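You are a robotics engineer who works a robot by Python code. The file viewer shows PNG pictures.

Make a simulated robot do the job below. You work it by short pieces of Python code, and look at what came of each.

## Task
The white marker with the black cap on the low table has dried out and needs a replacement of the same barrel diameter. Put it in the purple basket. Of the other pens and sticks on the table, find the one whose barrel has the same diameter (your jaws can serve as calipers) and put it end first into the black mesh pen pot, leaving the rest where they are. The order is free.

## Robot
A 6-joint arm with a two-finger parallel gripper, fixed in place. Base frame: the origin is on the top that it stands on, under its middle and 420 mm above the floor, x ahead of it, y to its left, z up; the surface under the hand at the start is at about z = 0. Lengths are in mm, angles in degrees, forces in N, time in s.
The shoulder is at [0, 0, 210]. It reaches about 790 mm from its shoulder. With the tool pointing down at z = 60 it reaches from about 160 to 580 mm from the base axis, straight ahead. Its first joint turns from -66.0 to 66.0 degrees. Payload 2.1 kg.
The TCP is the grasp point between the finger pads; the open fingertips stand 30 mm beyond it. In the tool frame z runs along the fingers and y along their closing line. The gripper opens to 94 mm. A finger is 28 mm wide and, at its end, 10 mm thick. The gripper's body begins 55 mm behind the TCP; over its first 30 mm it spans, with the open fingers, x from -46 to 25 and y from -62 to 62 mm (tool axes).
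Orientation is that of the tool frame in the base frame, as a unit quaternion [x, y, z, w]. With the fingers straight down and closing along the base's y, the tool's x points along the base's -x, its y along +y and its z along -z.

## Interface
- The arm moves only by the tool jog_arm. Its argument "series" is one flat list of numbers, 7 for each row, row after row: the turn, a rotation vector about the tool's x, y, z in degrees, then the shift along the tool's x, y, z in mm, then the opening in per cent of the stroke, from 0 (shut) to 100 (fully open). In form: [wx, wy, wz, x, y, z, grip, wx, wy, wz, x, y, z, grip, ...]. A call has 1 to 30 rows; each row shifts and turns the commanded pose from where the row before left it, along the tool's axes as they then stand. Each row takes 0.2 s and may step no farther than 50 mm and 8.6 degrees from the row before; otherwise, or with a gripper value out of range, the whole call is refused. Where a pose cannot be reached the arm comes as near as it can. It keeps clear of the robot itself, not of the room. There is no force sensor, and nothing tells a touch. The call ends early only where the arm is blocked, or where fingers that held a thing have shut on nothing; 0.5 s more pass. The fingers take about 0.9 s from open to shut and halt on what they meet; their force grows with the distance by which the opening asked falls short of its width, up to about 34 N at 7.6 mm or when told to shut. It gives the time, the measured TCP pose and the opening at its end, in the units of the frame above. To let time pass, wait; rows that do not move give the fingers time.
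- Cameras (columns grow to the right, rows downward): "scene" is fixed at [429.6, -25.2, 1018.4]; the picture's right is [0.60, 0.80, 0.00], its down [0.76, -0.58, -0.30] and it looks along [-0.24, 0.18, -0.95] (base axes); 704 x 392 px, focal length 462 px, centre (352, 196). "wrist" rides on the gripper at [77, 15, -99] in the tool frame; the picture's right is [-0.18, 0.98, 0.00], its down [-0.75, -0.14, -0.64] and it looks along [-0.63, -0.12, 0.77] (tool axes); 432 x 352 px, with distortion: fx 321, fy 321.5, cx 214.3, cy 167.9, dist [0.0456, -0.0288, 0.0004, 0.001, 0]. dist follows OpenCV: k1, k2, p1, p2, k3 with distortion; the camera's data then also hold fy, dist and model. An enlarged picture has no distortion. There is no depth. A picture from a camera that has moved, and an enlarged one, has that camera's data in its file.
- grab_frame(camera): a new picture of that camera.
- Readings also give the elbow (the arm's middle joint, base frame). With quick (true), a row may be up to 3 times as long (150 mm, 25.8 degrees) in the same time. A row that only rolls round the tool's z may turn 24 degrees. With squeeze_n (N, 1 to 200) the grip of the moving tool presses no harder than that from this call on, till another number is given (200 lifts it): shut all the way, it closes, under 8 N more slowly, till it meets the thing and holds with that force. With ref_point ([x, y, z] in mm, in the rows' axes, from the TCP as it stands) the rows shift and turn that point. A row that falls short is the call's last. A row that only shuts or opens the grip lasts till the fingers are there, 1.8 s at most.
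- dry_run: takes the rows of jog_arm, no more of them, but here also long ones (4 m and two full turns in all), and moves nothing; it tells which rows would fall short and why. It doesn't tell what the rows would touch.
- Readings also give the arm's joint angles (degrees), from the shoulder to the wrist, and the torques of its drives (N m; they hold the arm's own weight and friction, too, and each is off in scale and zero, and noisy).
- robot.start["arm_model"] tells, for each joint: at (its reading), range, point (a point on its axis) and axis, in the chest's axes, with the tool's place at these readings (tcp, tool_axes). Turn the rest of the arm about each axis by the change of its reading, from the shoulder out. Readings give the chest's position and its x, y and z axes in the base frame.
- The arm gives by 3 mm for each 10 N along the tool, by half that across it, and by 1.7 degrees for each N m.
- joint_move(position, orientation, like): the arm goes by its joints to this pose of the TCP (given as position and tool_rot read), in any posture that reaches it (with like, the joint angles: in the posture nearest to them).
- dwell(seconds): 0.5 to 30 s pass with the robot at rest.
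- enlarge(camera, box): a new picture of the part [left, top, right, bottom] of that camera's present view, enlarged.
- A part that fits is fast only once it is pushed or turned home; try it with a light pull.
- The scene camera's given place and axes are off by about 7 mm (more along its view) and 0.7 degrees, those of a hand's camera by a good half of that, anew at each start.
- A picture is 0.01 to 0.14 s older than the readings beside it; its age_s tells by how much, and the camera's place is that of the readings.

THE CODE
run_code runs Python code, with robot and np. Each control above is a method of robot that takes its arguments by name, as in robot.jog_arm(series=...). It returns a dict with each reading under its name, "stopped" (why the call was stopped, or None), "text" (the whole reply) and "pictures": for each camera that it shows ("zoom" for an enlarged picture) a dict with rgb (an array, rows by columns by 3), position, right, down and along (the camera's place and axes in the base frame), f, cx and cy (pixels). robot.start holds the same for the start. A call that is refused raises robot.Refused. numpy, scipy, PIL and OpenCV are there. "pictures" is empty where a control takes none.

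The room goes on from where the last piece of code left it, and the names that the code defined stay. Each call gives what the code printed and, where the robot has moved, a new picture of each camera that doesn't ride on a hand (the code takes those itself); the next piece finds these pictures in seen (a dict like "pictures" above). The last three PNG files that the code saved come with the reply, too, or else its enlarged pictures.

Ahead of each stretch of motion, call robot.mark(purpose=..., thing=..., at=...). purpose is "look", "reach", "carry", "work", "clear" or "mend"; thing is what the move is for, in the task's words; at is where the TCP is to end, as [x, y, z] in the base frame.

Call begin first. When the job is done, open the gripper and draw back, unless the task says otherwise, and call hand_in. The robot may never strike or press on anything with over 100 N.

Request:
begin()

```text
The code runs in /workdir/runs/start0.
t: 0.0
position: [260.8, 241.9, 390.3]
tool_rot: [-0.001, 1.0, 0.001, 0.0]
grip_width: 94.1
joint angles: [-42.8, 9.7, 0.0, 58.8, 0.1, 89.9, 42.8]
joint torques: [0.26, -7.24, 0.29, -3.56, 0.01, -0.02, -0.02]
elbow: [32.0, 29.9, 456.2]
chest position: [0.4, 0.2, 209.5]
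chest axes: [[1.0, 0.0004, 0.0], [-0.0004, 1.0, 0.0], [0.0, 0.0, 1.0]]
at 0 s; pictures: scene
```

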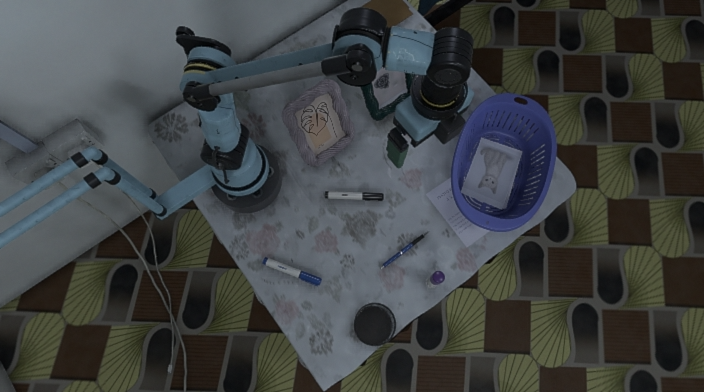

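```python
from PIL import Image
import json
s=robot.start
for k,v in s.items():
    if k!='pictures': print(k,v)
print({k:v for k,v in s['pictures']['scene'].items() if k!='rgb'})
def sv(p,name,scale=1):
    im=Image.fromarray(np.asarray(p['rgb']).astype(np.uint8))
    if scale!=1: im=im.resize((int(im.width*scale),int(im.height*scale)),Image.LANCZOS)
    im.save(name)
z=robot.enlarge(camera='scene',box=[130,0,600,392]);print(z['text'])
sv(z['pictures']['zoom'],'a.png',1.5)
z=robot.enlarge(camera='scene',box=[240,170,480,370])
sv(z['pictures']['zoom'],'b.png',1.5)
w=robot.grab_frame(camera='wrist');sv(w['pictures']['wrist'],'c.png',2)
```

```text
stopped None
text t: 0.0
position: [260.8, 241.9, 390.3]
tool_rot: [-0.001, 1.0, 0.001, 0.0]
grip_width: 94.1
joint angles: [-42.8, 9.7, 0.0, 58.8, 0.1, 89.9, 42.8]
joint torques: [0.26, -7.24, 0.29, -3.56, 0.01, -0.02, -0.02]
elbow: [32.0, 29.9, 456.2]
chest position: [0.4, 0.2, 209.5]
chest axes: [[1.0, 0.0004, 0.0], [-0.0004, 1.0, 0.0], [0.0, 0.0, 1.0]]
t 0.0
position [260.8, 241.9, 390.3]
tool_rot [-0.001, 1.0, 0.001, 0.0]
grip_width 94.1
joint angles [-42.8, 9.7, 0.0, 58.8, 0.1, 89.9, 42.8]
joint torques [0.26, -7.24, 0.29, -3.56, 0.01, -0.02, -0.02]
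elbow [32.0, 29.9, 456.2]
chest position [0.4, 0.2, 209.5]
chest axes [[1.0, 0.0004, 0.0], [-0.0004, 1.0, 0.0], [0.0, 0.0, 1.0]]
arm_model {'at': [-42.85, 9.71, 0.0, 58.8, 0.08, 89.93, 42.76], 'range': [[-64.0, 64.0], [-52.0, 84.0], [0.0, 0.0], [28.0, 167.0], [-164.0, 164.0], [-115.0, 115.0], [-172.0, 172.0]], 'point': [[0.0, 0.0, -110.0], [0.0, 0.0, 0.0], [9.3, 8.6, 73.9], [30.9, 28.7, 246.4], [187.7, 174.1, 376.0], [261.0, 242.1, 376.0], [261.0, 242.2, 315.0]], 'axis': [[0.0, 0.0, -1.0], [0.0, 0.0, 0.0], [0.0, 0.0, 0.0], [0.0, 0.0, 0.0], [0.7332, 0.68, 0.0], [-0.68, 0.7332, 0.0013], [0.0, 0.0018, -1.0]], 'slides': [False, False, False, False, False, False, False], 'tcp': [261.0, 242.4, 180.0], 'tool_axes': [[-1.0, -0.0014, 0.0], [-0.0014, 1.0, 0.0018], [0.0, 0.0018, -1.0]]}
{'position': array([ 429.6,  -25.2, 1018.4]), 'right': array([0.6039, 0.7971, 0.    ]), 'down': array([ 0.7593, -0.5753, -0.3041]), 'along': array([-0.2424,  0.1837, -0.9526]), 'f': 461.8, 'cx': 352.0, 'cy': 196.0, 'age_s': 0.02}
1.00 times; it has an f, cx and cy of its own
at 0 s; pictures: a.png, b.png, c.png
```

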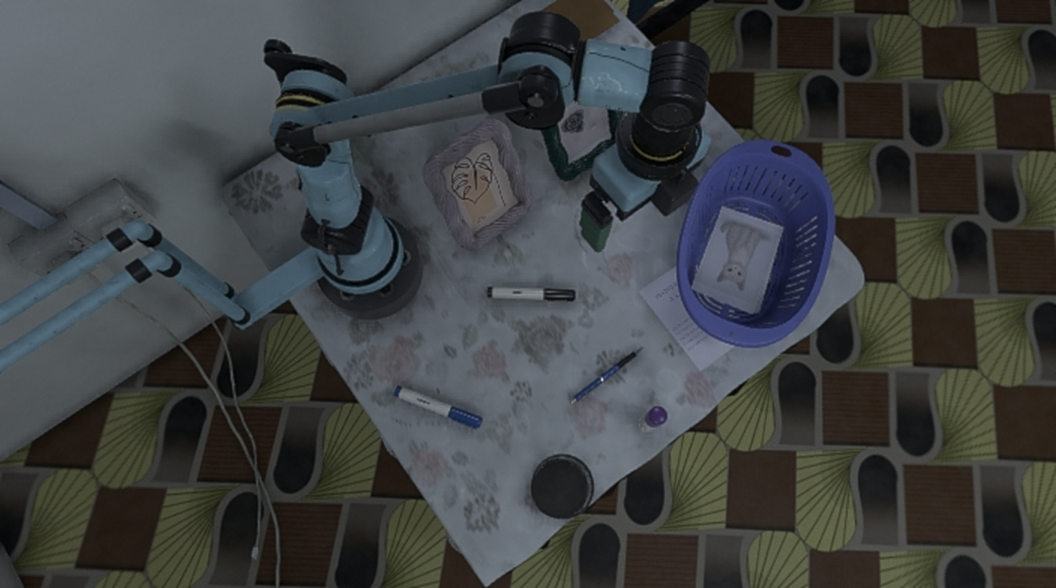

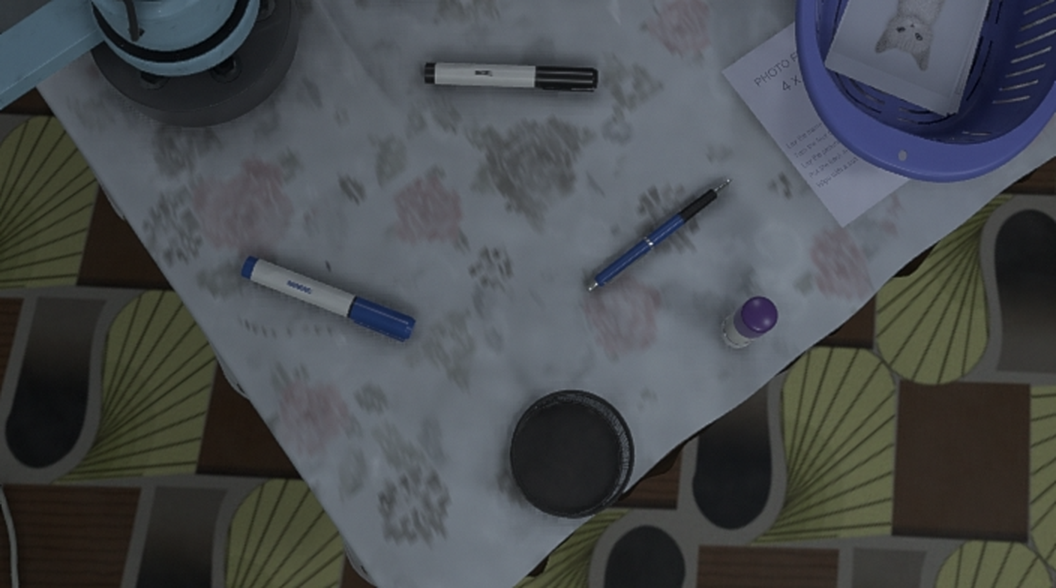

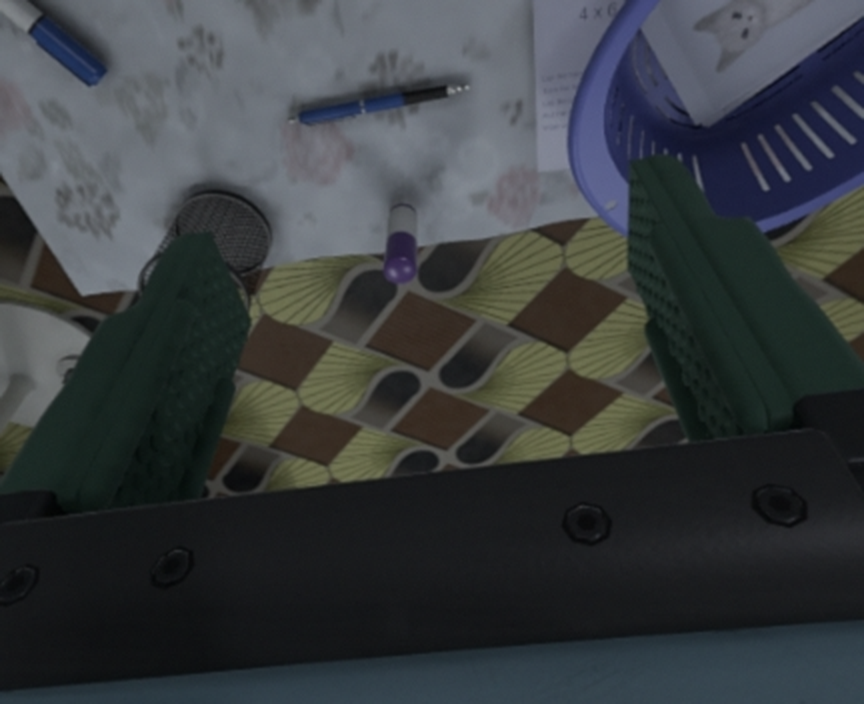

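```python
def br(rgb,g=1.6):
    return np.clip(np.asarray(rgb).astype(float)*g,0,255).astype(np.uint8)
Z={}
def zoom(name,box,cam='scene'):
    z=robot.enlarge(camera=cam,box=box)['pictures']['zoom'];Z[name]=z
    print(name,z['rgb'].shape,{k:v for k,v in z.items() if k!='rgb'})
    return z
zoom('blk',[310,171,400,221]);zoom('blu',[247,246,337,296]);zoom('pen',[360,222,470,292]);zoom('pot',[330,295,430,355]);
ims=[br(Z[k]['rgb']) for k in ['blk','blu','pen','pot']]
Image.fromarray(np.vstack([np.hstack(ims[:2]),np.hstack(ims[2:])])).save('a.png')
z=zoom('top',[270,0,490,190]);Image.fromarray(br(z['rgb'])).resize((1408,784),Image.LANCZOS).save('b.png')
z=zoom('bas',[400,80,600,250]);Image.fromarray(br(z['rgb'])).resize((1408,784),Image.LANCZOS).save('c.png')
```

```text
blk (392, 704, 3) {'position': array([ 429.6,  -25.2, 1018.4]), 'right': array([0.6039, 0.7971, 0.    ]), 'down': array([ 0.7593, -0.5753, -0.3041]), 'along': array([-0.2424,  0.1837, -0.9526]), 'f': 3612.0, 'cx': 328.5, 'cy': 196.0, 'age_s': 0.02}
blu (392, 704, 3) {'position': array([ 429.6,  -25.2, 1018.4]), 'right': array([0.6039, 0.7971, 0.    ]), 'down': array([ 0.7593, -0.5753, -0.3041]), 'along': array([-0.2424,  0.1837, -0.9526]), 'f': 3612.0, 'cx': 821.3, 'cy': -390.7, 'age_s': 0.02}
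pen (392, 704, 3) {'position': array([ 429.6,  -25.2, 1018.4]), 'right': array([0.6039, 0.7971, 0.    ]), 'down': array([ 0.7593, -0.5753, -0.3041]), 'along': array([-0.2424,  0.1837, -0.9526]), 'f': 2585.8, 'cx': -0.8, 'cy': -145.6, 'age_s': 0.02}
pot (392, 704, 3) {'position': array([ 429.6,  -25.2, 1018.4]), 'right': array([0.6039, 0.7971, 0.    ]), 'down': array([ 0.7593, -0.5753, -0.3041]), 'along': array([-0.2424,  0.1837, -0.9526]), 'f': 3016.8, 'cx': 169.1, 'cy': -646.8, 'age_s': 0.02}
top (392, 704, 3) {'position': array([ 429.6,  -25.2, 1018.4]), 'right': array([0.6039, 0.7971, 0.    ]), 'down': array([ 0.7593, -0.5753, -0.3041]), 'along': array([-0.2424,  0.1837, -0.9526]), 'f': 952.7, 'cx': 294.2, 'cy': 404.4, 'age_s': 0.02}
bas (392, 704, 3) {'position': array([ 429.6,  -25.2, 1018.4]), 'right': array([0.6039, 0.7971, 0.    ]), 'down': array([ 0.7593, -0.5753, -0.3041]), 'along': array([-0.2424,  0.1837, -0.9526]), 'f': 1064.8, 'cx': 10.7, 'cy': 267.5, 'age_s': 0.02}
at 0 s; pictures: a.png, b.png, c.png
```

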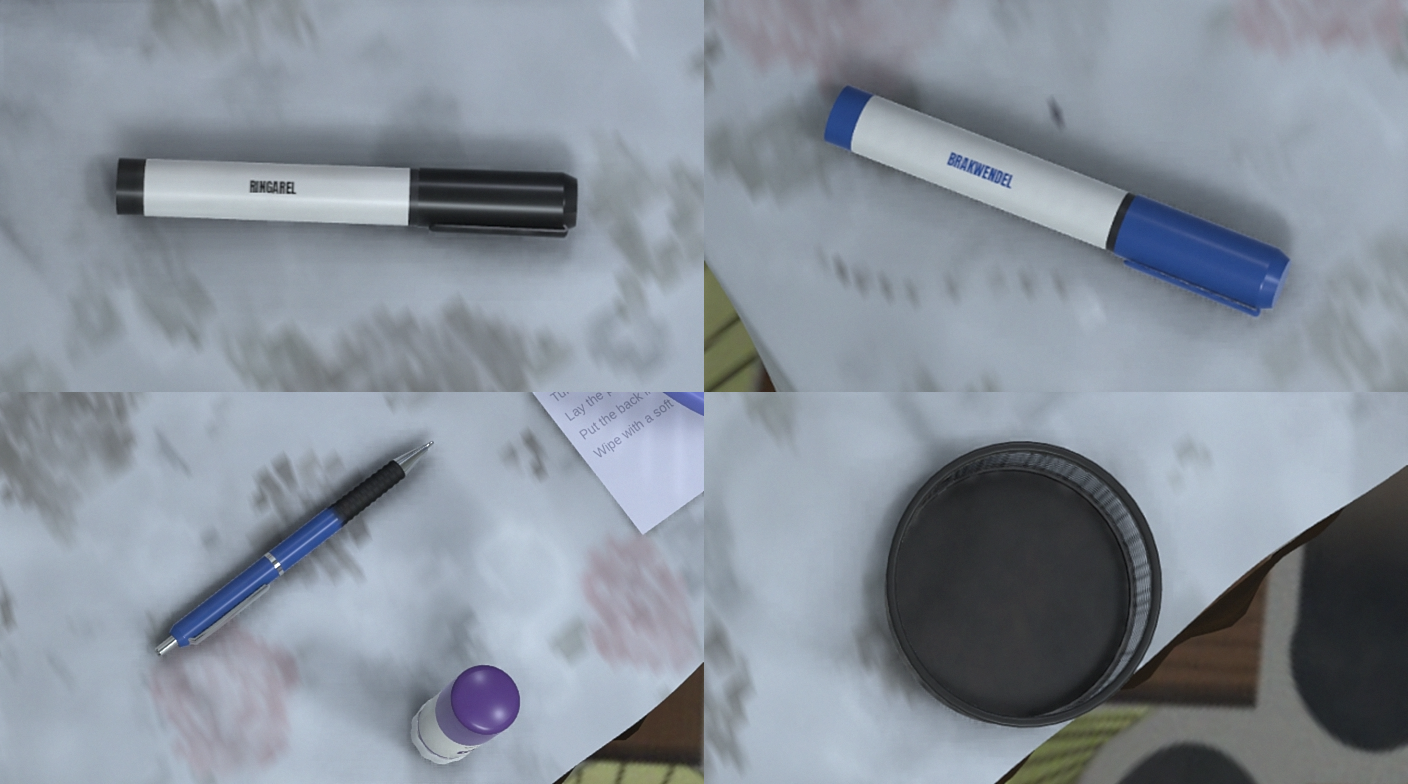

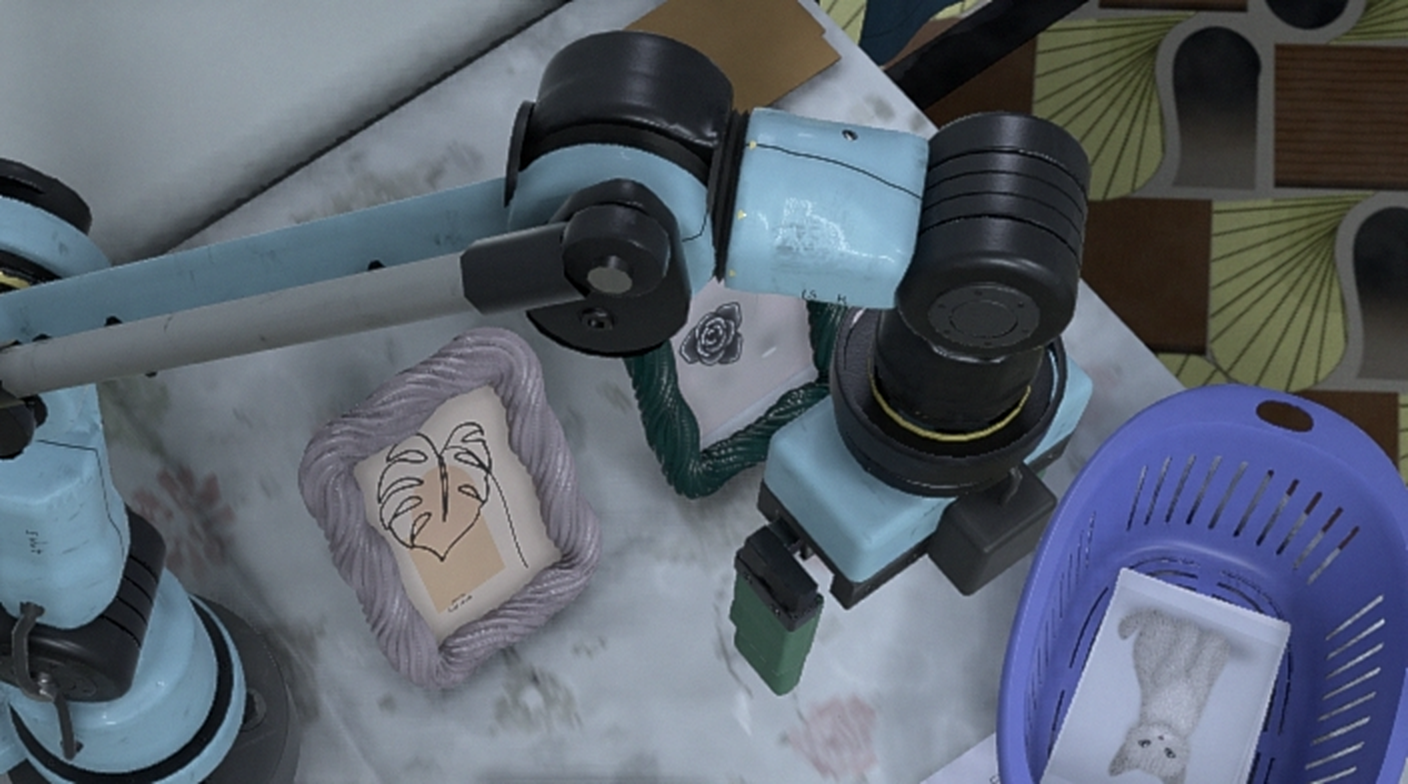

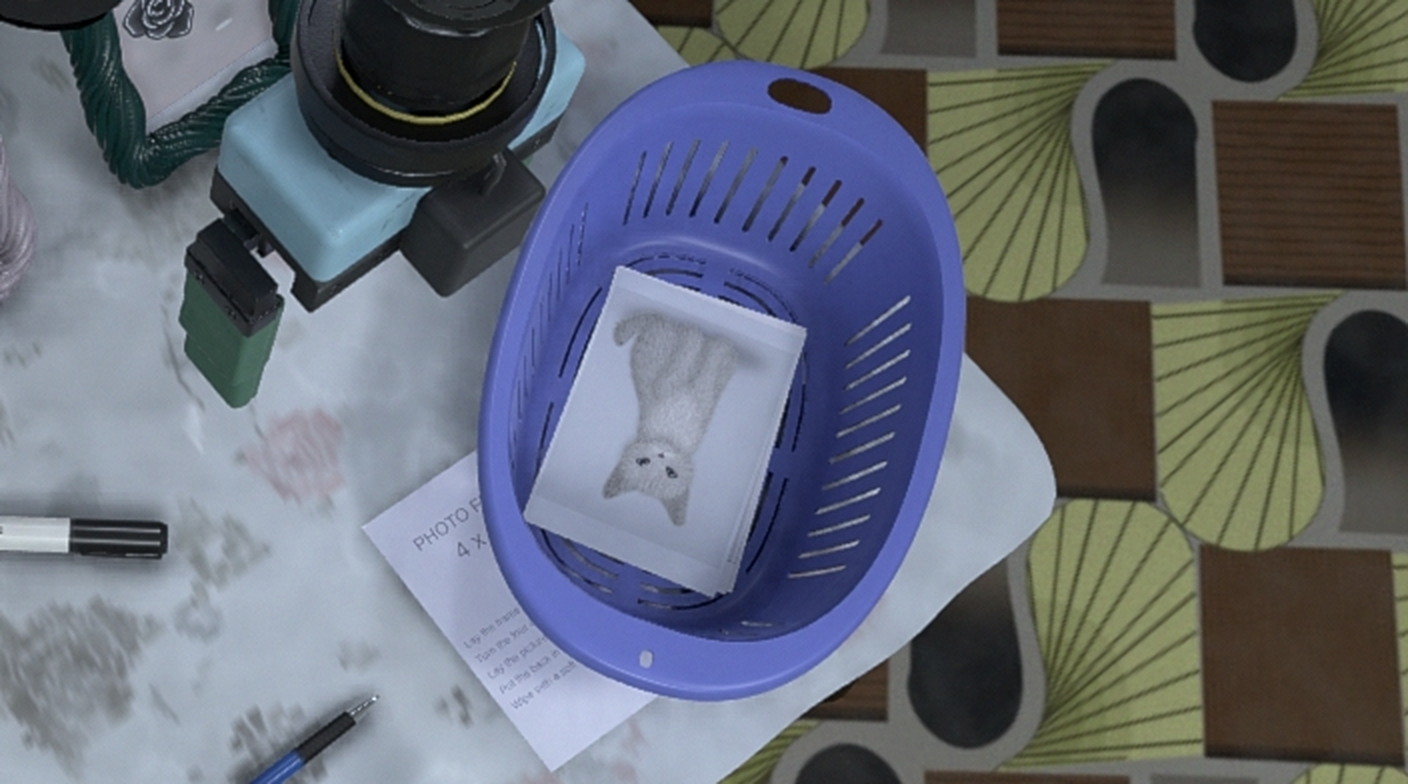

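```python
from scipy.spatial.transform import Rotation as Rot
from scipy import ndimage as ndi
def ray(p,u,v):
    d=np.array(p['along'])+np.array(p['right'])*(u-p['cx'])/p['f']+np.array(p['down'])*(v-p['cy'])/p.get('fy',p['f'])
    return np.array(p['position']),d
def hit(p,u,v,z):
    o,d=ray(p,u,v);return o+d*(z-o[2])/d[2]
def proj(p,X):
    d=np.array(X)-np.array(p['position']);zc=d@p['along']
    return np.array([p['cx']+p['f']*(d@p['right'])/zc,p['cy']+p.get('fy',p['f'])*(d@p['down'])/zc])
np.set_printoptions(precision=2,suppress=True)
for n,pts,z in [('blk',[(116,186),(145,187.5),(409,196.5),(577,202)],8.5),('blu',[(131,112),(159,123),(413,220),(577,285)],8.5),('pen',[(158,260),(432,51)],5)]:
    P=[hit(Z[n],*q,z) for q in pts];print(n,np.array(P),np.linalg.norm(P[-1]-P[0]),np.degrees(np.arctan2(*(P[-1]-P[0])[[1,0]])))
def widths(n,a,b,z):
    p=Z[n];g=np.asarray(p['rgb']).astype(float).mean(2);a=np.array(a,float);b=np.array(b,float)
    t=(b-a)/np.linalg.norm(b-a);nn=np.array([-t[1],t[0]])
    for f in [0.1,0.25,0.7,0.9]:
        c=a+(b-a)*f;s=np.arange(-40,40.1,2)
        pr=np.mean([ndi.map_coordinates(g,[(c+t*k)[1]+s*nn[1],(c+t*k)[0]+s*nn[0]],order=1) for k in range(-10,11)],0)
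        X=hit(p,*c,z);print(n,f,'mm/px',((X-p['position'])@p['along']/p['f']).round(4),pr.astype(int))
widths('blk',(145,187.5),(409,196.5),8.5);widths('blu',(159,123),(413,220),8.5)
print('pot bottom',hit(Z['pot'],1012-704,587-392,2))
for h in (80,90,100,110): print('pot top',h,hit(Z['pot'],1024-704,584-392,h),hit(Z['pot'],1161-704,584-392,h)-hit(Z['pot'],887-704,584-392,h))
print('glue',hit(Z['pen'],443,735-392,0),[hit(Z['pen'],486,700-392,h) for h in (70,80,90,100)])
W0=w['pictures']['wrist'];print({k:v for k,v in W0.items() if k!='rgb'})
zw=zoom('w0',[40,60,260,200],'wrist');Image.fromarray(br(zw['rgb'],2)).resize((864*3//2,704*3//2),Image.LANCZOS).save('a.png')
```

```text
blk [[132.46 121.65   8.5 ]
 [137.98 128.17   8.5 ]
 [187.01 188.29   8.5 ]
 [218.12 226.54   8.5 ]] 135.4176576881949 50.76470200756233
blu [[173.67 -74.64   8.5 ]
 [181.   -70.1    8.5 ]
 [246.25 -28.89   8.5 ]
 [288.34  -3.03   8.5 ]] 135.19668134657115 31.984062732161114
pen [[342.26 119.08   5.  ]
 [342.78 258.73   5.  ]] 139.65537244843134 89.78623860283048
blk 0.1 mm/px 0.2937 [ 66  65  64  63  61  67  89  88  92  97 102 106 109 113 115 117 118 119
 121 122 124 126 130 132 130 127 123 120 118 117 118 118 115 114  85  59
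  61  62  64  65  69]
blk 0.25 mm/px 0.2937 [ 68  66  65  64  64  69  89  90  93  98 102 107 110 113 115 116 117 118
 120 121 123 126 130 133 130 125 121 119 118 118 118 118 114 114  90  60
  64  66  68  70  72]
blk 0.7 mm/px 0.2936 [ 66  65  65  63  61  63  90  90  92  95  99 104 108 114 118 119 120 121
 121 123 124 127 132 138 134 129 126 123 121 119 118 118 117 116 102  64
  67  69  73  74  78]
blk 0.9 mm/px 0.2935 [ 60  59  58  56  53  54  91  93  96 101 105 109 114 119 123 124 125 126
 127 127 128 131 136 142 139 132 127 125 123 121 121 121 120 119 100  58
  60  60  64  67  71]
blu 0.1 mm/px 0.2805 [ 48  48  46  44  44  81  80  81  84  88  93  97 100 103 106 108 110 112
 113 114 115 116 117 118 119 119 119 120 120 118 116 114 113 112 111 103
  56  58  62  66  70]
blu 0.25 mm/px 0.2802 [ 60  58  57  55  54  84  82  82  85  89  93  97 101 104 106 108 110 112
 113 115 115 116 117 118 119 120 120 120 120 120 117 115 113 112 111 105
  63  65  68  72  75]
blu 0.7 mm/px 0.2791 [ 60  60  59  57  56  82  85  85  88  92  96 100 103 107 110 112 114 115
 116 118 118 119 120 121 122 122 122 122 122 121 119 117 115 114 113 114
  72  67  70  73  76]
blu 0.9 mm/px 0.2787 [ 60  59  59  57  55  83  87  87  90  93  97 101 105 108 111 114 115 116
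 117 119 120 120 121 122 123 122 122 122 121 121 119 117 116 115 113 115
  76  67  70  74  77]
pot bottom [426.93  33.45   2.  ]
pot top 80 [428.63  32.36  80.  ] [49.63 65.5   0.  ]
pot top 90 [428.64  31.74  90.  ] [49.1  64.81  0.  ]
pot top 100 [428.65  31.13 100.  ] [48.57 64.11  0.  ]
pot top 110 [428.66  30.52 110.  ] [48.04 63.41  0.  ]
glue [434.36 188.35   0.  ] [array([433.83, 194.32,  70.  ]), array([433.78, 192.01,  80.  ]), array([433.74, 189.69,  90.  ]), array([433.7 , 187.38, 100.  ])]
{'position': array([183. , 256.8, 489.9]), 'right': array([0.18, 0.98, 0.  ]), 'down': array([ 0.75, -0.14,  0.64]), 'along': array([ 0.63, -0.11, -0.77]), 'f': 321.0, 'cx': 214.3, 'cy': 167.9, 'fy': 321.5, 'dist': array([ 0.05, -0.03,  0.  ,  0.  ,  0.  ]), 'model': 'radial', 'age_s': 0.035}
w0 (349, 432, 3) {'position': array([183. , 256.8, 489.9]), 'right': array([0.18, 0.98, 0.  ]), 'down': array([ 0.75, -0.14,  0.64]), 'along': array([ 0.63, -0.11, -0.77]), 'f': 635.2, 'cx': 341.6, 'cy': 249.1, 'age_s': 0.035}
at 0 s; pictures: a.png
```

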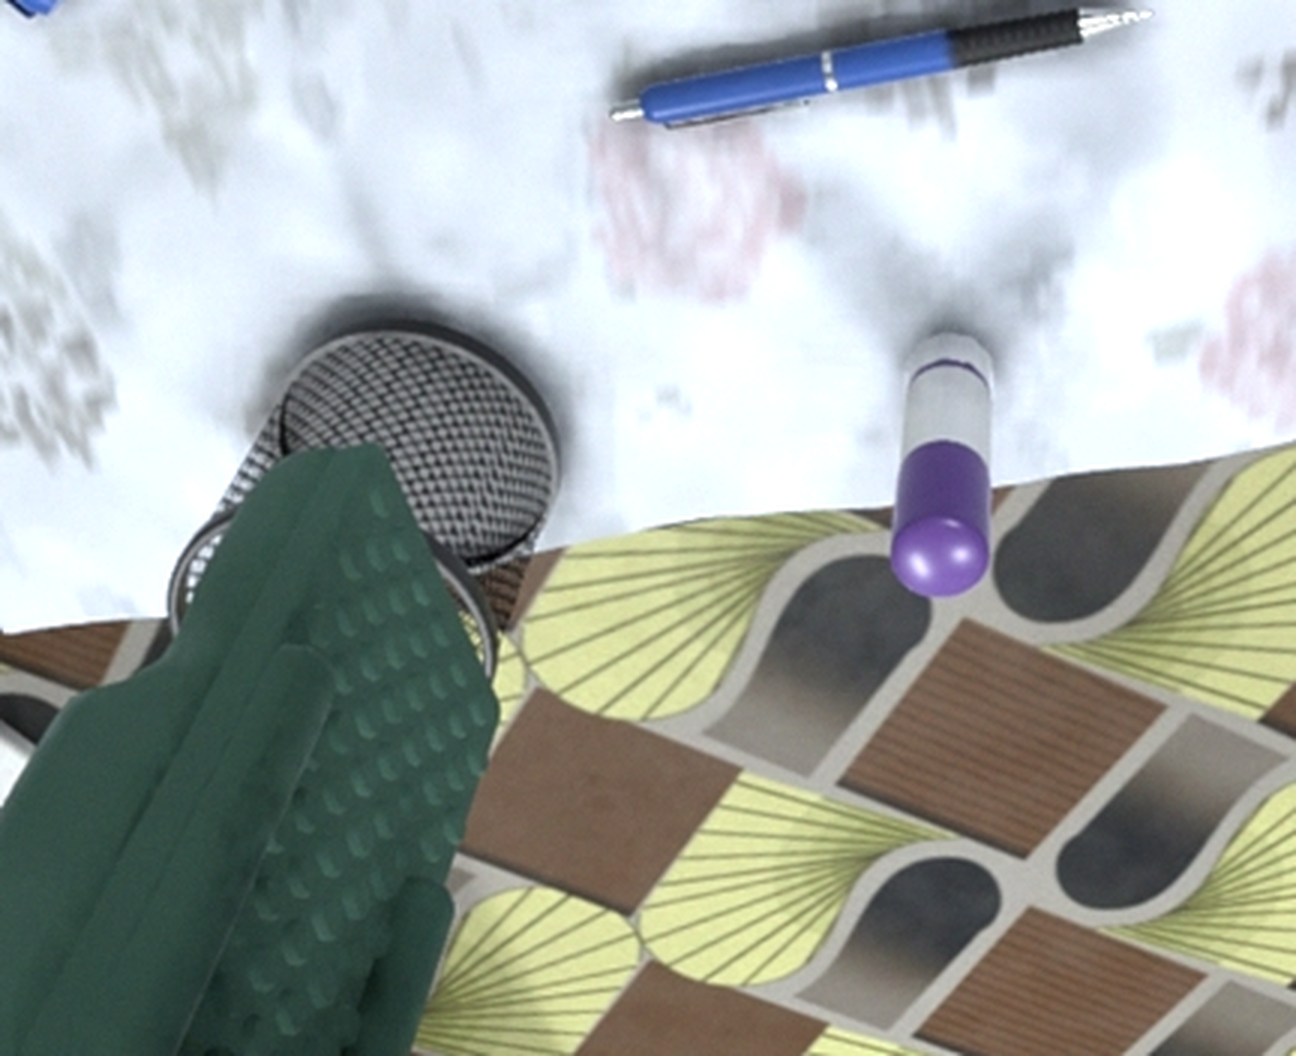

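```python
import cv2
from scipy.spatial.transform import Slerp
from scipy.interpolate import CubicSpline, PchipInterpolator
def undist(p,u,v):
    if 'dist' not in p: return u,v
    K=np.array([[p['f'],0,p['cx']],[0,p['fy'],p['cy']],[0,0,1]])
    return cv2.undistortPoints(np.array([[[u,v]]],float),K,np.array(p['dist'],float),P=K)[0,0]
def tri(*obs):
    A=np.zeros((3,3));b=np.zeros(3);L=[]
    for p,u,v in obs:
        o,d=ray(p,*undist(p,u,v));d=d/np.linalg.norm(d);M=np.eye(3)-np.outer(d,d);A+=M;b+=M@o;L.append((M,o))
    X=np.linalg.solve(A,b);return X,[round(float(np.linalg.norm(M@(X-o))),1) for M,o in L]
sx=432/1296;sy=349/1056
print('pen tip',hit(zw,1153*sx,15*sy,5),hit(Z['pen'],432,51,5),tri((zw,1153*sx,15*sy),(Z['pen'],432,51)))
print('pen butt',hit(zw,611*sx,114*sy,5),hit(Z['pen'],158,260,5),tri((zw,611*sx,114*sy),(Z['pen'],158,260)))
print('glue top',tri((zw,940*sx,556*sy),(Z['pen'],486,700-392)))
print('paper corner',hit(W0,*undist(W0,538/2,171/2),0),hit(Z['bas'],551/2,771/2,0))
print('photo corner',tri((W0,700/2,125/2),(Z['bas'],722/2,597/2)))
print('basket hole',tri((W0,611/2,205/2),(Z['bas'],646/2,659/2)))
def Rdown(xaz):
    a=np.radians(xaz);x=np.array([np.cos(a),np.sin(a),0]);z=np.array([0,0,-1.]);return Rot.from_matrix(np.c_[x,np.cross(z,x),z])
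def ik(P,R):
    M=R.as_matrix();Wp=np.array(P)-196*M[:,2];az=np.arctan2(Wp[1],Wp[0]);r=np.hypot(*Wp[:2])-100;h=Wp[2]-210
    d=np.hypot(r,h);a=np.arctan2(r,h);b=np.arccos(min(1,d/500))
    e=np.array([np.cos(az),np.sin(az),0]);t=np.array([-np.sin(az),np.cos(az),0]);z=M[:,2]
    q6=np.arccos(z@e);q5=np.arctan2(z@t,-z[2])
    y0=Rot.from_rotvec(e*q5).apply(t);q7=np.arctan2(np.cross(y0,M[:,1])@z,y0@M[:,1])
    return np.r_[np.degrees([-az,a-b,a+b,q5,q6,q7]),d]
cur={'P':np.array(s['position'],float),'R':Rot.from_quat(s['tool_rot']),'g':100.}
print(ik(cur['P'],cur['R']))
def plan(wps,v=36,wr=6.5,start=None):
    """wps: list of (P,R,g). One flowing path, eased at both ends."""
    st=start or cur
    Ps=np.array([st['P']]+[np.array(w_[0],float) for w_ in wps]);Rs=[st['R']]+[w_[1] for w_ in wps];gs=[st['g']]+[w_[2] for w_ in wps]
    c=[max(np.linalg.norm(Ps[i+1]-Ps[i])/v,np.degrees((Rs[i].inv()*Rs[i+1]).magnitude())/wr,0.3) for i in range(len(wps))]
    k=np.r_[0,np.cumsum(c)]
    Q=np.array([r.as_quat() for r in Rs])
    for i in range(1,len(Q)):
        if Q[i]@Q[i-1]<0: Q[i]*=-1
    fp=PchipInterpolator(k,Ps);fq=PchipInterpolator(k,Q);fg=PchipInterpolator(k,gs)
    u=np.linspace(0,k[-1],600);PP=fp(u);RR=Rot.from_quat(fq(u))
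    dc=np.maximum(np.maximum(np.linalg.norm(np.diff(PP,axis=0),axis=1)/v,np.degrees((RR[:-1].inv()*RR[1:]).magnitude())/wr),1e-6)
    S=np.r_[0,np.cumsum(dc)];n=int(np.ceil(S[-1]+2.2))
    wv=np.ones(n)
    for i,f in enumerate([0.3,0.7]): wv[i]=min(wv[i],f)
    for i,f in enumerate([0.25,0.6,0.95]): wv[-1-i]=min(wv[-1-i],f)
    ui=np.interp(np.cumsum(wv)/wv.sum()*S[-1],S,u)
    return [(fp(x),Rot.from_quat(fq(x)),float(np.clip(fg(x),0,100))) for x in ui]
def rows(path,start=None):
    st=start or cur;P,R=st['P'],st['R'];out=[]
    for P2,R2,g in path:
        out+=list(np.degrees((R.inv()*R2).as_rotvec()))+list(R.inv().apply(P2-P))+[g];P,R=P2,R2
    return [round(float(x),4) for x in out]
def go(path,**kw):
    assert len(path)<=30,len(path)
    r=robot.jog_arm(series=rows(path),**kw)
    cur.update(P=np.array(path[-1][0]),R=path[-1][1],g=path[-1][2])
    print(r['text']);print('stopped',r['stopped'],'err',np.array(r['position'])-cur['P'],np.degrees((Rot.from_quat(r['tool_rot'])*cur['R'].inv()).as_rotvec()))
    return r
bA=np.array([132.46,121.65,8.5]);bd=np.array([np.cos(np.radians(50.8)),np.sin(np.radians(50.8)),0])
G1=bA+60*bd;print(G1)
p1=plan([([G1[0],G1[1],105],Rdown(230.8),55)])
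print(len(p1),ik(*p1[-1][:2]),ik([G1[0],G1[1],33],Rdown(230.8)))
print(robot.dry_run(series=rows(p1))['text'])
```

```text
pen tip [352.13 259.42   5.  ] [342.78 258.73   5.  ] (array([345.43, 257.07,  19.58]), [2.7, 2.7])
pen butt [351.31 117.7    5.  ] [342.26 119.08   5.  ] (array([345.19, 119.29,  17.08]), [2.7, 2.7])
glue top (array([434.72, 188.34, 103.4 ]), [2.0, 2.0])
paper corner [430.19 303.08   0.  ] [421.26 303.33   0.  ]
photo corner (array([407.16, 422.07,  17.5 ]), [0.4, 0.4])
basket hole (array([410.11, 337.75, 104.74]), [1.3, 1.3])
[-42.8    9.62  58.72   0.08  89.92  42.69 454.81]
[170.38 168.15   8.5 ]
11 [-44.62 -13.69 127.41   0.    90.    -6.18 166.46] [-44.62   8.58 155.9    0.    90.    -6.18 140.67]
every row is in reach
at 0 s; pictures: scene
```

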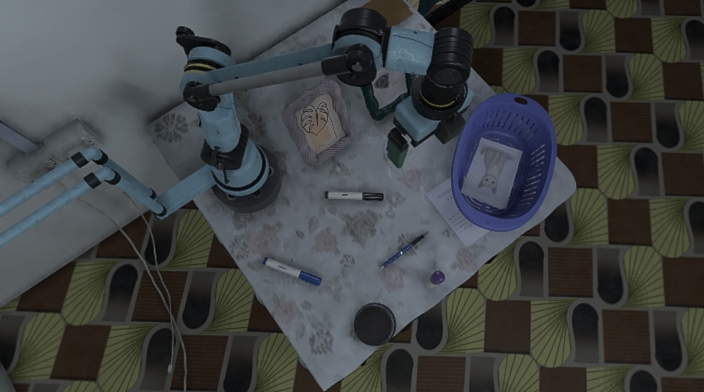

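```python
robot.mark(purpose='reach',thing='white marker with the black cap',at=[float(G1[0])+3,float(G1[1]),33])
p1=plan([([G1[0]+3,G1[1],100],Rdown(230.8),55)])
r=go(p1)
W1=robot.grab_frame(camera='wrist')['pictures']['wrist']
print({k:v for k,v in W1.items() if k!='rgb'})
Image.fromarray(br(W1['rgb'],1.5)).resize((1296,1056),Image.LANCZOS).save('a.png')
z=zoom('top2',[290,0,560,200]);Image.fromarray(br(z['rgb'])).resize((1408,784),Image.LANCZOS).save('b.png')
```

```text
t: 2.7
position: [171.9, 170.4, 99.6]
tool_rot: [-0.428, 0.904, 0.0, 0.002]
grip_width: 53.1
joint angles: [-44.7, -11.9, 0.0, 129.5, 0.0, 89.8, -6.1]
joint torques: [0.52, -3.46, 0.4, -3.5, 0.04, 0.09, -0.03]
elbow: [-37.8, -32.7, 455.7]
joints allow a turn about the tool's z of: [170.0, -160.0]
chest position: [0.4, 0.2, 209.5]
chest axes: [[1.0, 0.0, 0.0], [0.0, 1.0, 0.0], [0.0, 0.0, 1.0]]
stopped None err [-1.48  2.25 -0.4 ] [ 0.1  -0.21 -0.13]
{'position': array([110.4, 119.7, 198. ]), 'right': array([-0.65,  0.76, -0.  ]), 'down': array([0.58, 0.49, 0.65]), 'along': array([ 0.49,  0.42, -0.76]), 'f': 321.0, 'cx': 214.3, 'cy': 167.9, 'fy': 321.5, 'dist': array([ 0.05, -0.03,  0.  ,  0.  ,  0.  ]), 'model': 'radial', 'age_s': 0.044}
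top2 (392, 704, 3) {'position': array([ 429.6,  -25.2, 1018.4]), 'right': array([0.6, 0.8, 0. ]), 'down': array([ 0.76, -0.58, -0.3 ]), 'along': array([-0.24,  0.18, -0.95]), 'f': 905.0, 'cx': 208.9, 'cy': 384.2, 'age_s': 0.029}
at 3 s; pictures: scene, a.png, b.png
```

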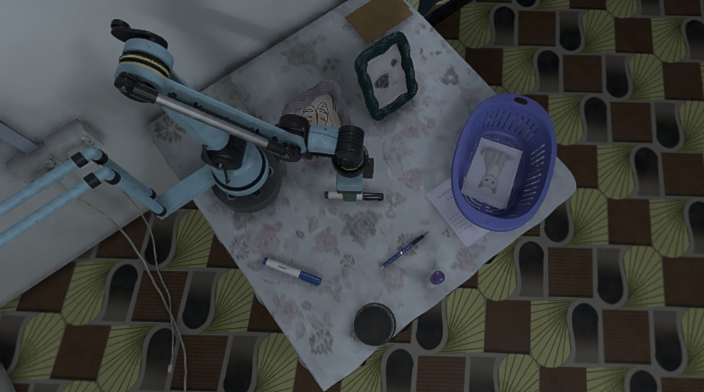

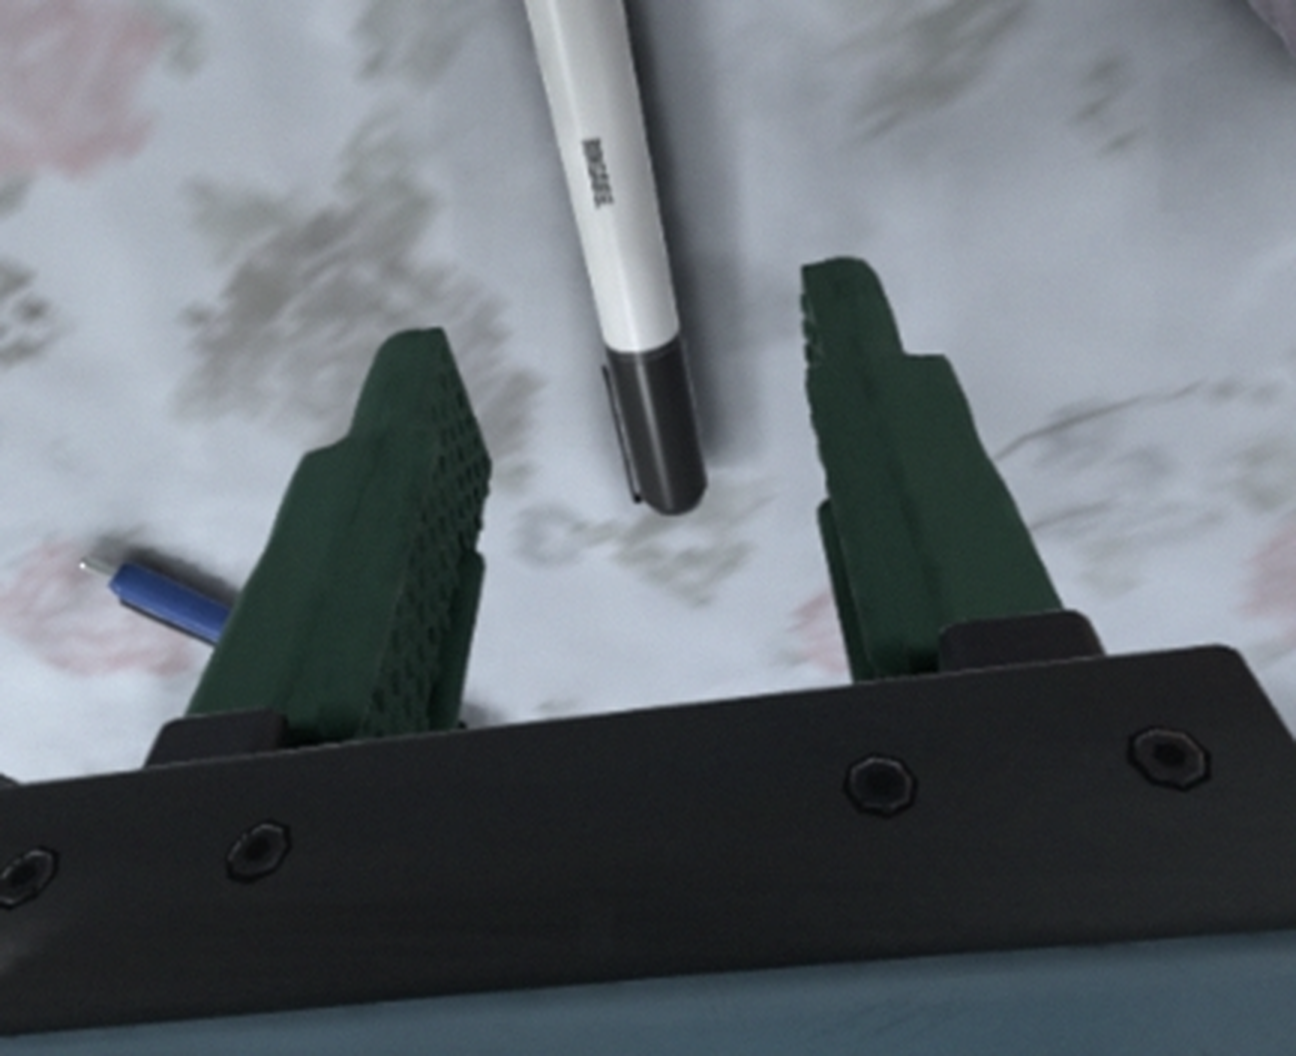

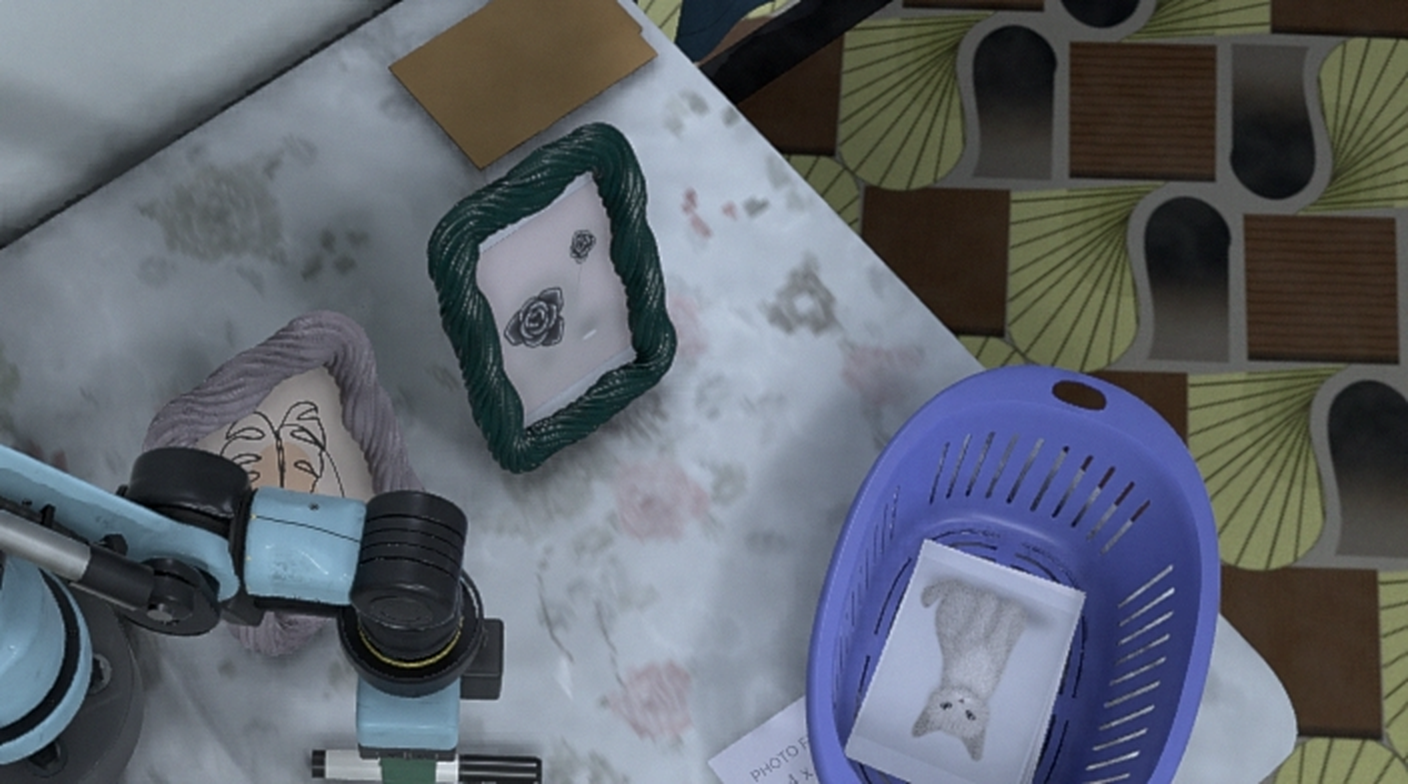

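```python
def wh(p,u,v,z,k=3): return hit(p,*undist(p,(u+.5)/k-.5,(v+.5)/k-.5),z)
Pm=np.array(r['position']);Rm=Rot.from_quat(r['tool_rot'])
E=[wh(W1,*q,8.5) for q in [(525,2),(624,2),(604,343),(680,332)]]
print(np.array(E));print(Rm.inv().apply(np.array(E)-Pm))
print('seam top',Rm.inv().apply(wh(W1,634,352,17)-Pm),wh(W1,634,352,17))
print('pen butt',wh(W1,83,565,5),tri((W1,83/3,565/3),(zw,611*sx,114*sy)),tri((W1,83/3,565/3),(Z['pen'],158,260)))
# fingertip corners in the tool frame
for q,y in [((442,328),-26.5),((802,266),26.5)]:
    o,d=ray(W1,*undist(W1,(q[0]+.5)/3-.5,(q[1]+.5)/3-.5));o=Rm.inv().apply(o-Pm);d=Rm.inv().apply(d)
    print(o+d*(30-o[2])/d[2],o+d*(y-o[1])/d[1])
z=zoom('g',[300,140,420,220]);Image.fromarray(br(z['rgb'])).resize((1408,784),Image.LANCZOS).save('b.png')
for X in [(0,-26.5,30),(0,-36.5,30),(14,-36.5,30),(-14,-36.5,30)]: print(X,2*proj(z,Pm+Rm.apply(X)))
```

```text
[[157.17 131.43   8.5 ]
 [145.79 144.84   8.5 ]
 [202.01 185.35   8.5 ]
 [188.84 196.55   8.5 ]]
[[ 39.81 -13.14  90.98]
 [ 36.65   4.16  90.96]
 [-30.31 -13.66  91.23]
 [-30.63   3.62  91.21]]
seam top [-28.81  -6.43  82.72] [195.43 188.76  17.  ]
pen butt [350.54 121.59   5.  ] (array([349.84, 120.18,   6.89]), [2.0, 2.0]) (array([342.92, 120.07,  10.9 ]), [1.8, 1.8])
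[ 11.46 -27.82  30.  ] [ 13.5  -26.5   26.05]
[11.71 26.31 30.  ] [10.58 26.5  32.21]
g (392, 704, 3) {'position': array([ 429.6,  -25.2, 1018.4]), 'right': array([0.6, 0.8, 0. ]), 'down': array([ 0.76, -0.58, -0.3 ]), 'along': array([-0.24,  0.18, -0.95]), 'f': 2262.6, 'cx': 312.8, 'cy': 274.4, 'age_s': 0.029}
(0, -26.5, 30) [622.8  574.27]
(0, -36.5, 30) [621.06 617.79]
(14, -36.5, 30) [557.19 615.53]
(-14, -36.5, 30) [684.95 620.05]
at 3 s; pictures: b.png
```

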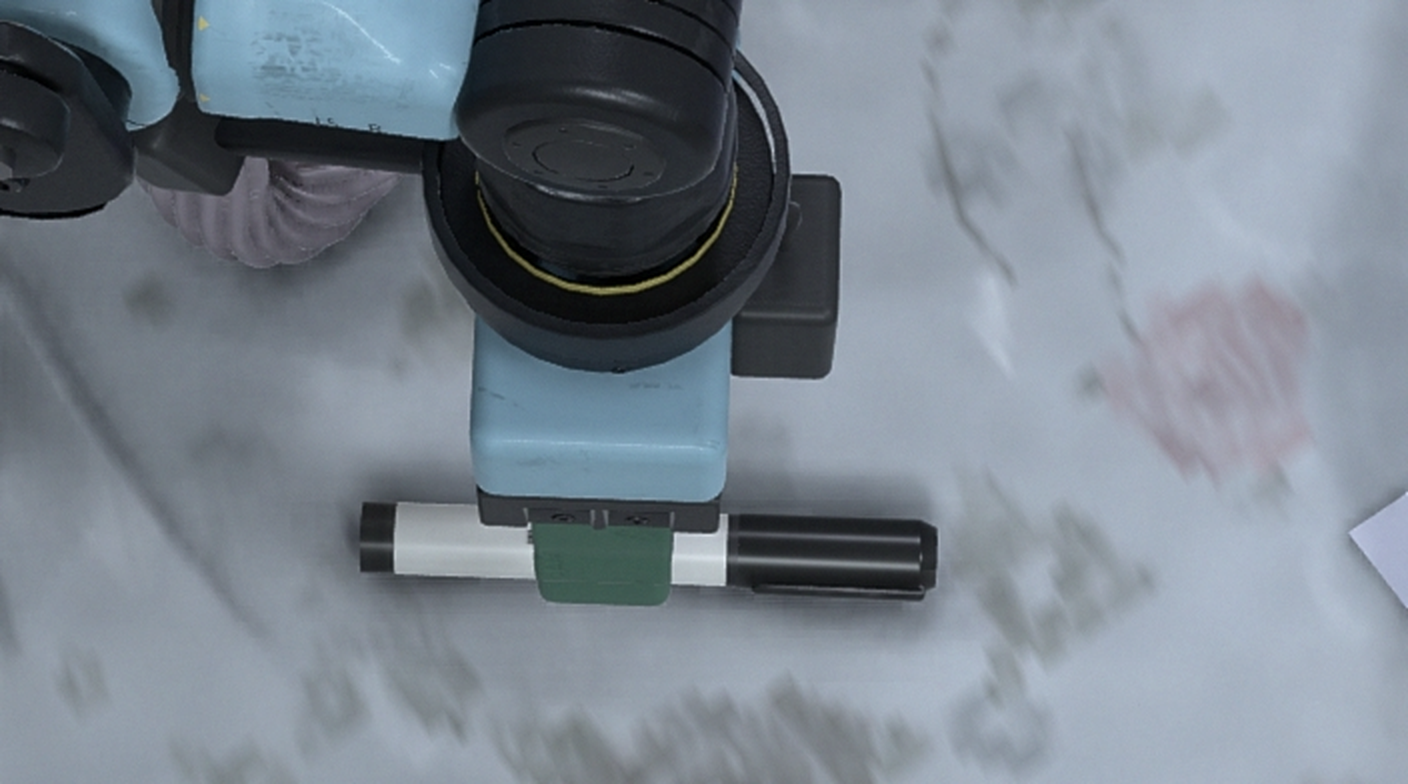

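```python
T=cur['P']+cur['R'].apply([-2,-4,0]);T[2]=33.3
mid=T.copy();mid[2]=60
r=go(plan([(mid,cur['R'],48),(T,cur['R'],45)],v=22))
W2=robot.grab_frame(camera='wrist')['pictures']['wrist']
Image.fromarray(br(W2['rgb'],1.5)).resize((864,704),Image.LANCZOS).save('a.png')
if r['stopped'] is None:
    r=go([(cur['P'],cur['R'],0)],squeeze_n=20)
    f=robot.grab_frame(camera='wrist');W3=f['pictures']['wrist'];print(f['text'])
    Image.fromarray(br(W3['rgb'],1.5)).resize((864,704),Image.LANCZOS).save('b.png')
```

```text
t: 4.2
position: [177.8, 166.8, 33.9]
tool_rot: [-0.429, 0.903, 0.0, 0.002]
grip_width: 43.1
joint angles: [-43.1, 9.0, 0.0, 155.5, 0.0, 89.8, -7.7]
joint torques: [-0.12, -5.09, 0.34, -2.05, 0.01, 0.04, -0.03]
elbow: [30.7, 28.2, 456.7]
joints allow a turn about the tool's z of: [180.0, -160.0]
chest position: [0.4, 0.2, 209.5]
chest axes: [[1.0, 0.0, 0.0], [0.0, 1.0, 0.0], [0.0, 0.0, 1.0]]
stopped None err [ 0.05 -0.37  0.6 ] [ 0.1  -0.21  0.02]
t: 5.8
position: [177.8, 166.7, 33.9]
tool_rot: [-0.429, 0.903, 0.0, 0.002]
grip_width: 15.6
joint angles: [-43.1, 9.0, 0.0, 155.5, 0.0, 89.8, -7.7]
joint torques: [0.0, -4.69, 0.27, -2.25, 0.03, 0.01, -0.06]
elbow: [30.7, 28.2, 456.7]
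joints allow a turn about the tool's z of: [180.0, -160.0]
chest position: [0.4, 0.2, 209.5]
chest axes: [[1.0, 0.0, 0.0], [0.0, 1.0, 0.0], [0.0, 0.0, 1.0]]
stopped None err [ 0.05 -0.47  0.6 ] [ 0.1  -0.21  0.02]
taken
at 6 s; pictures: scene, a.png, b.png
```

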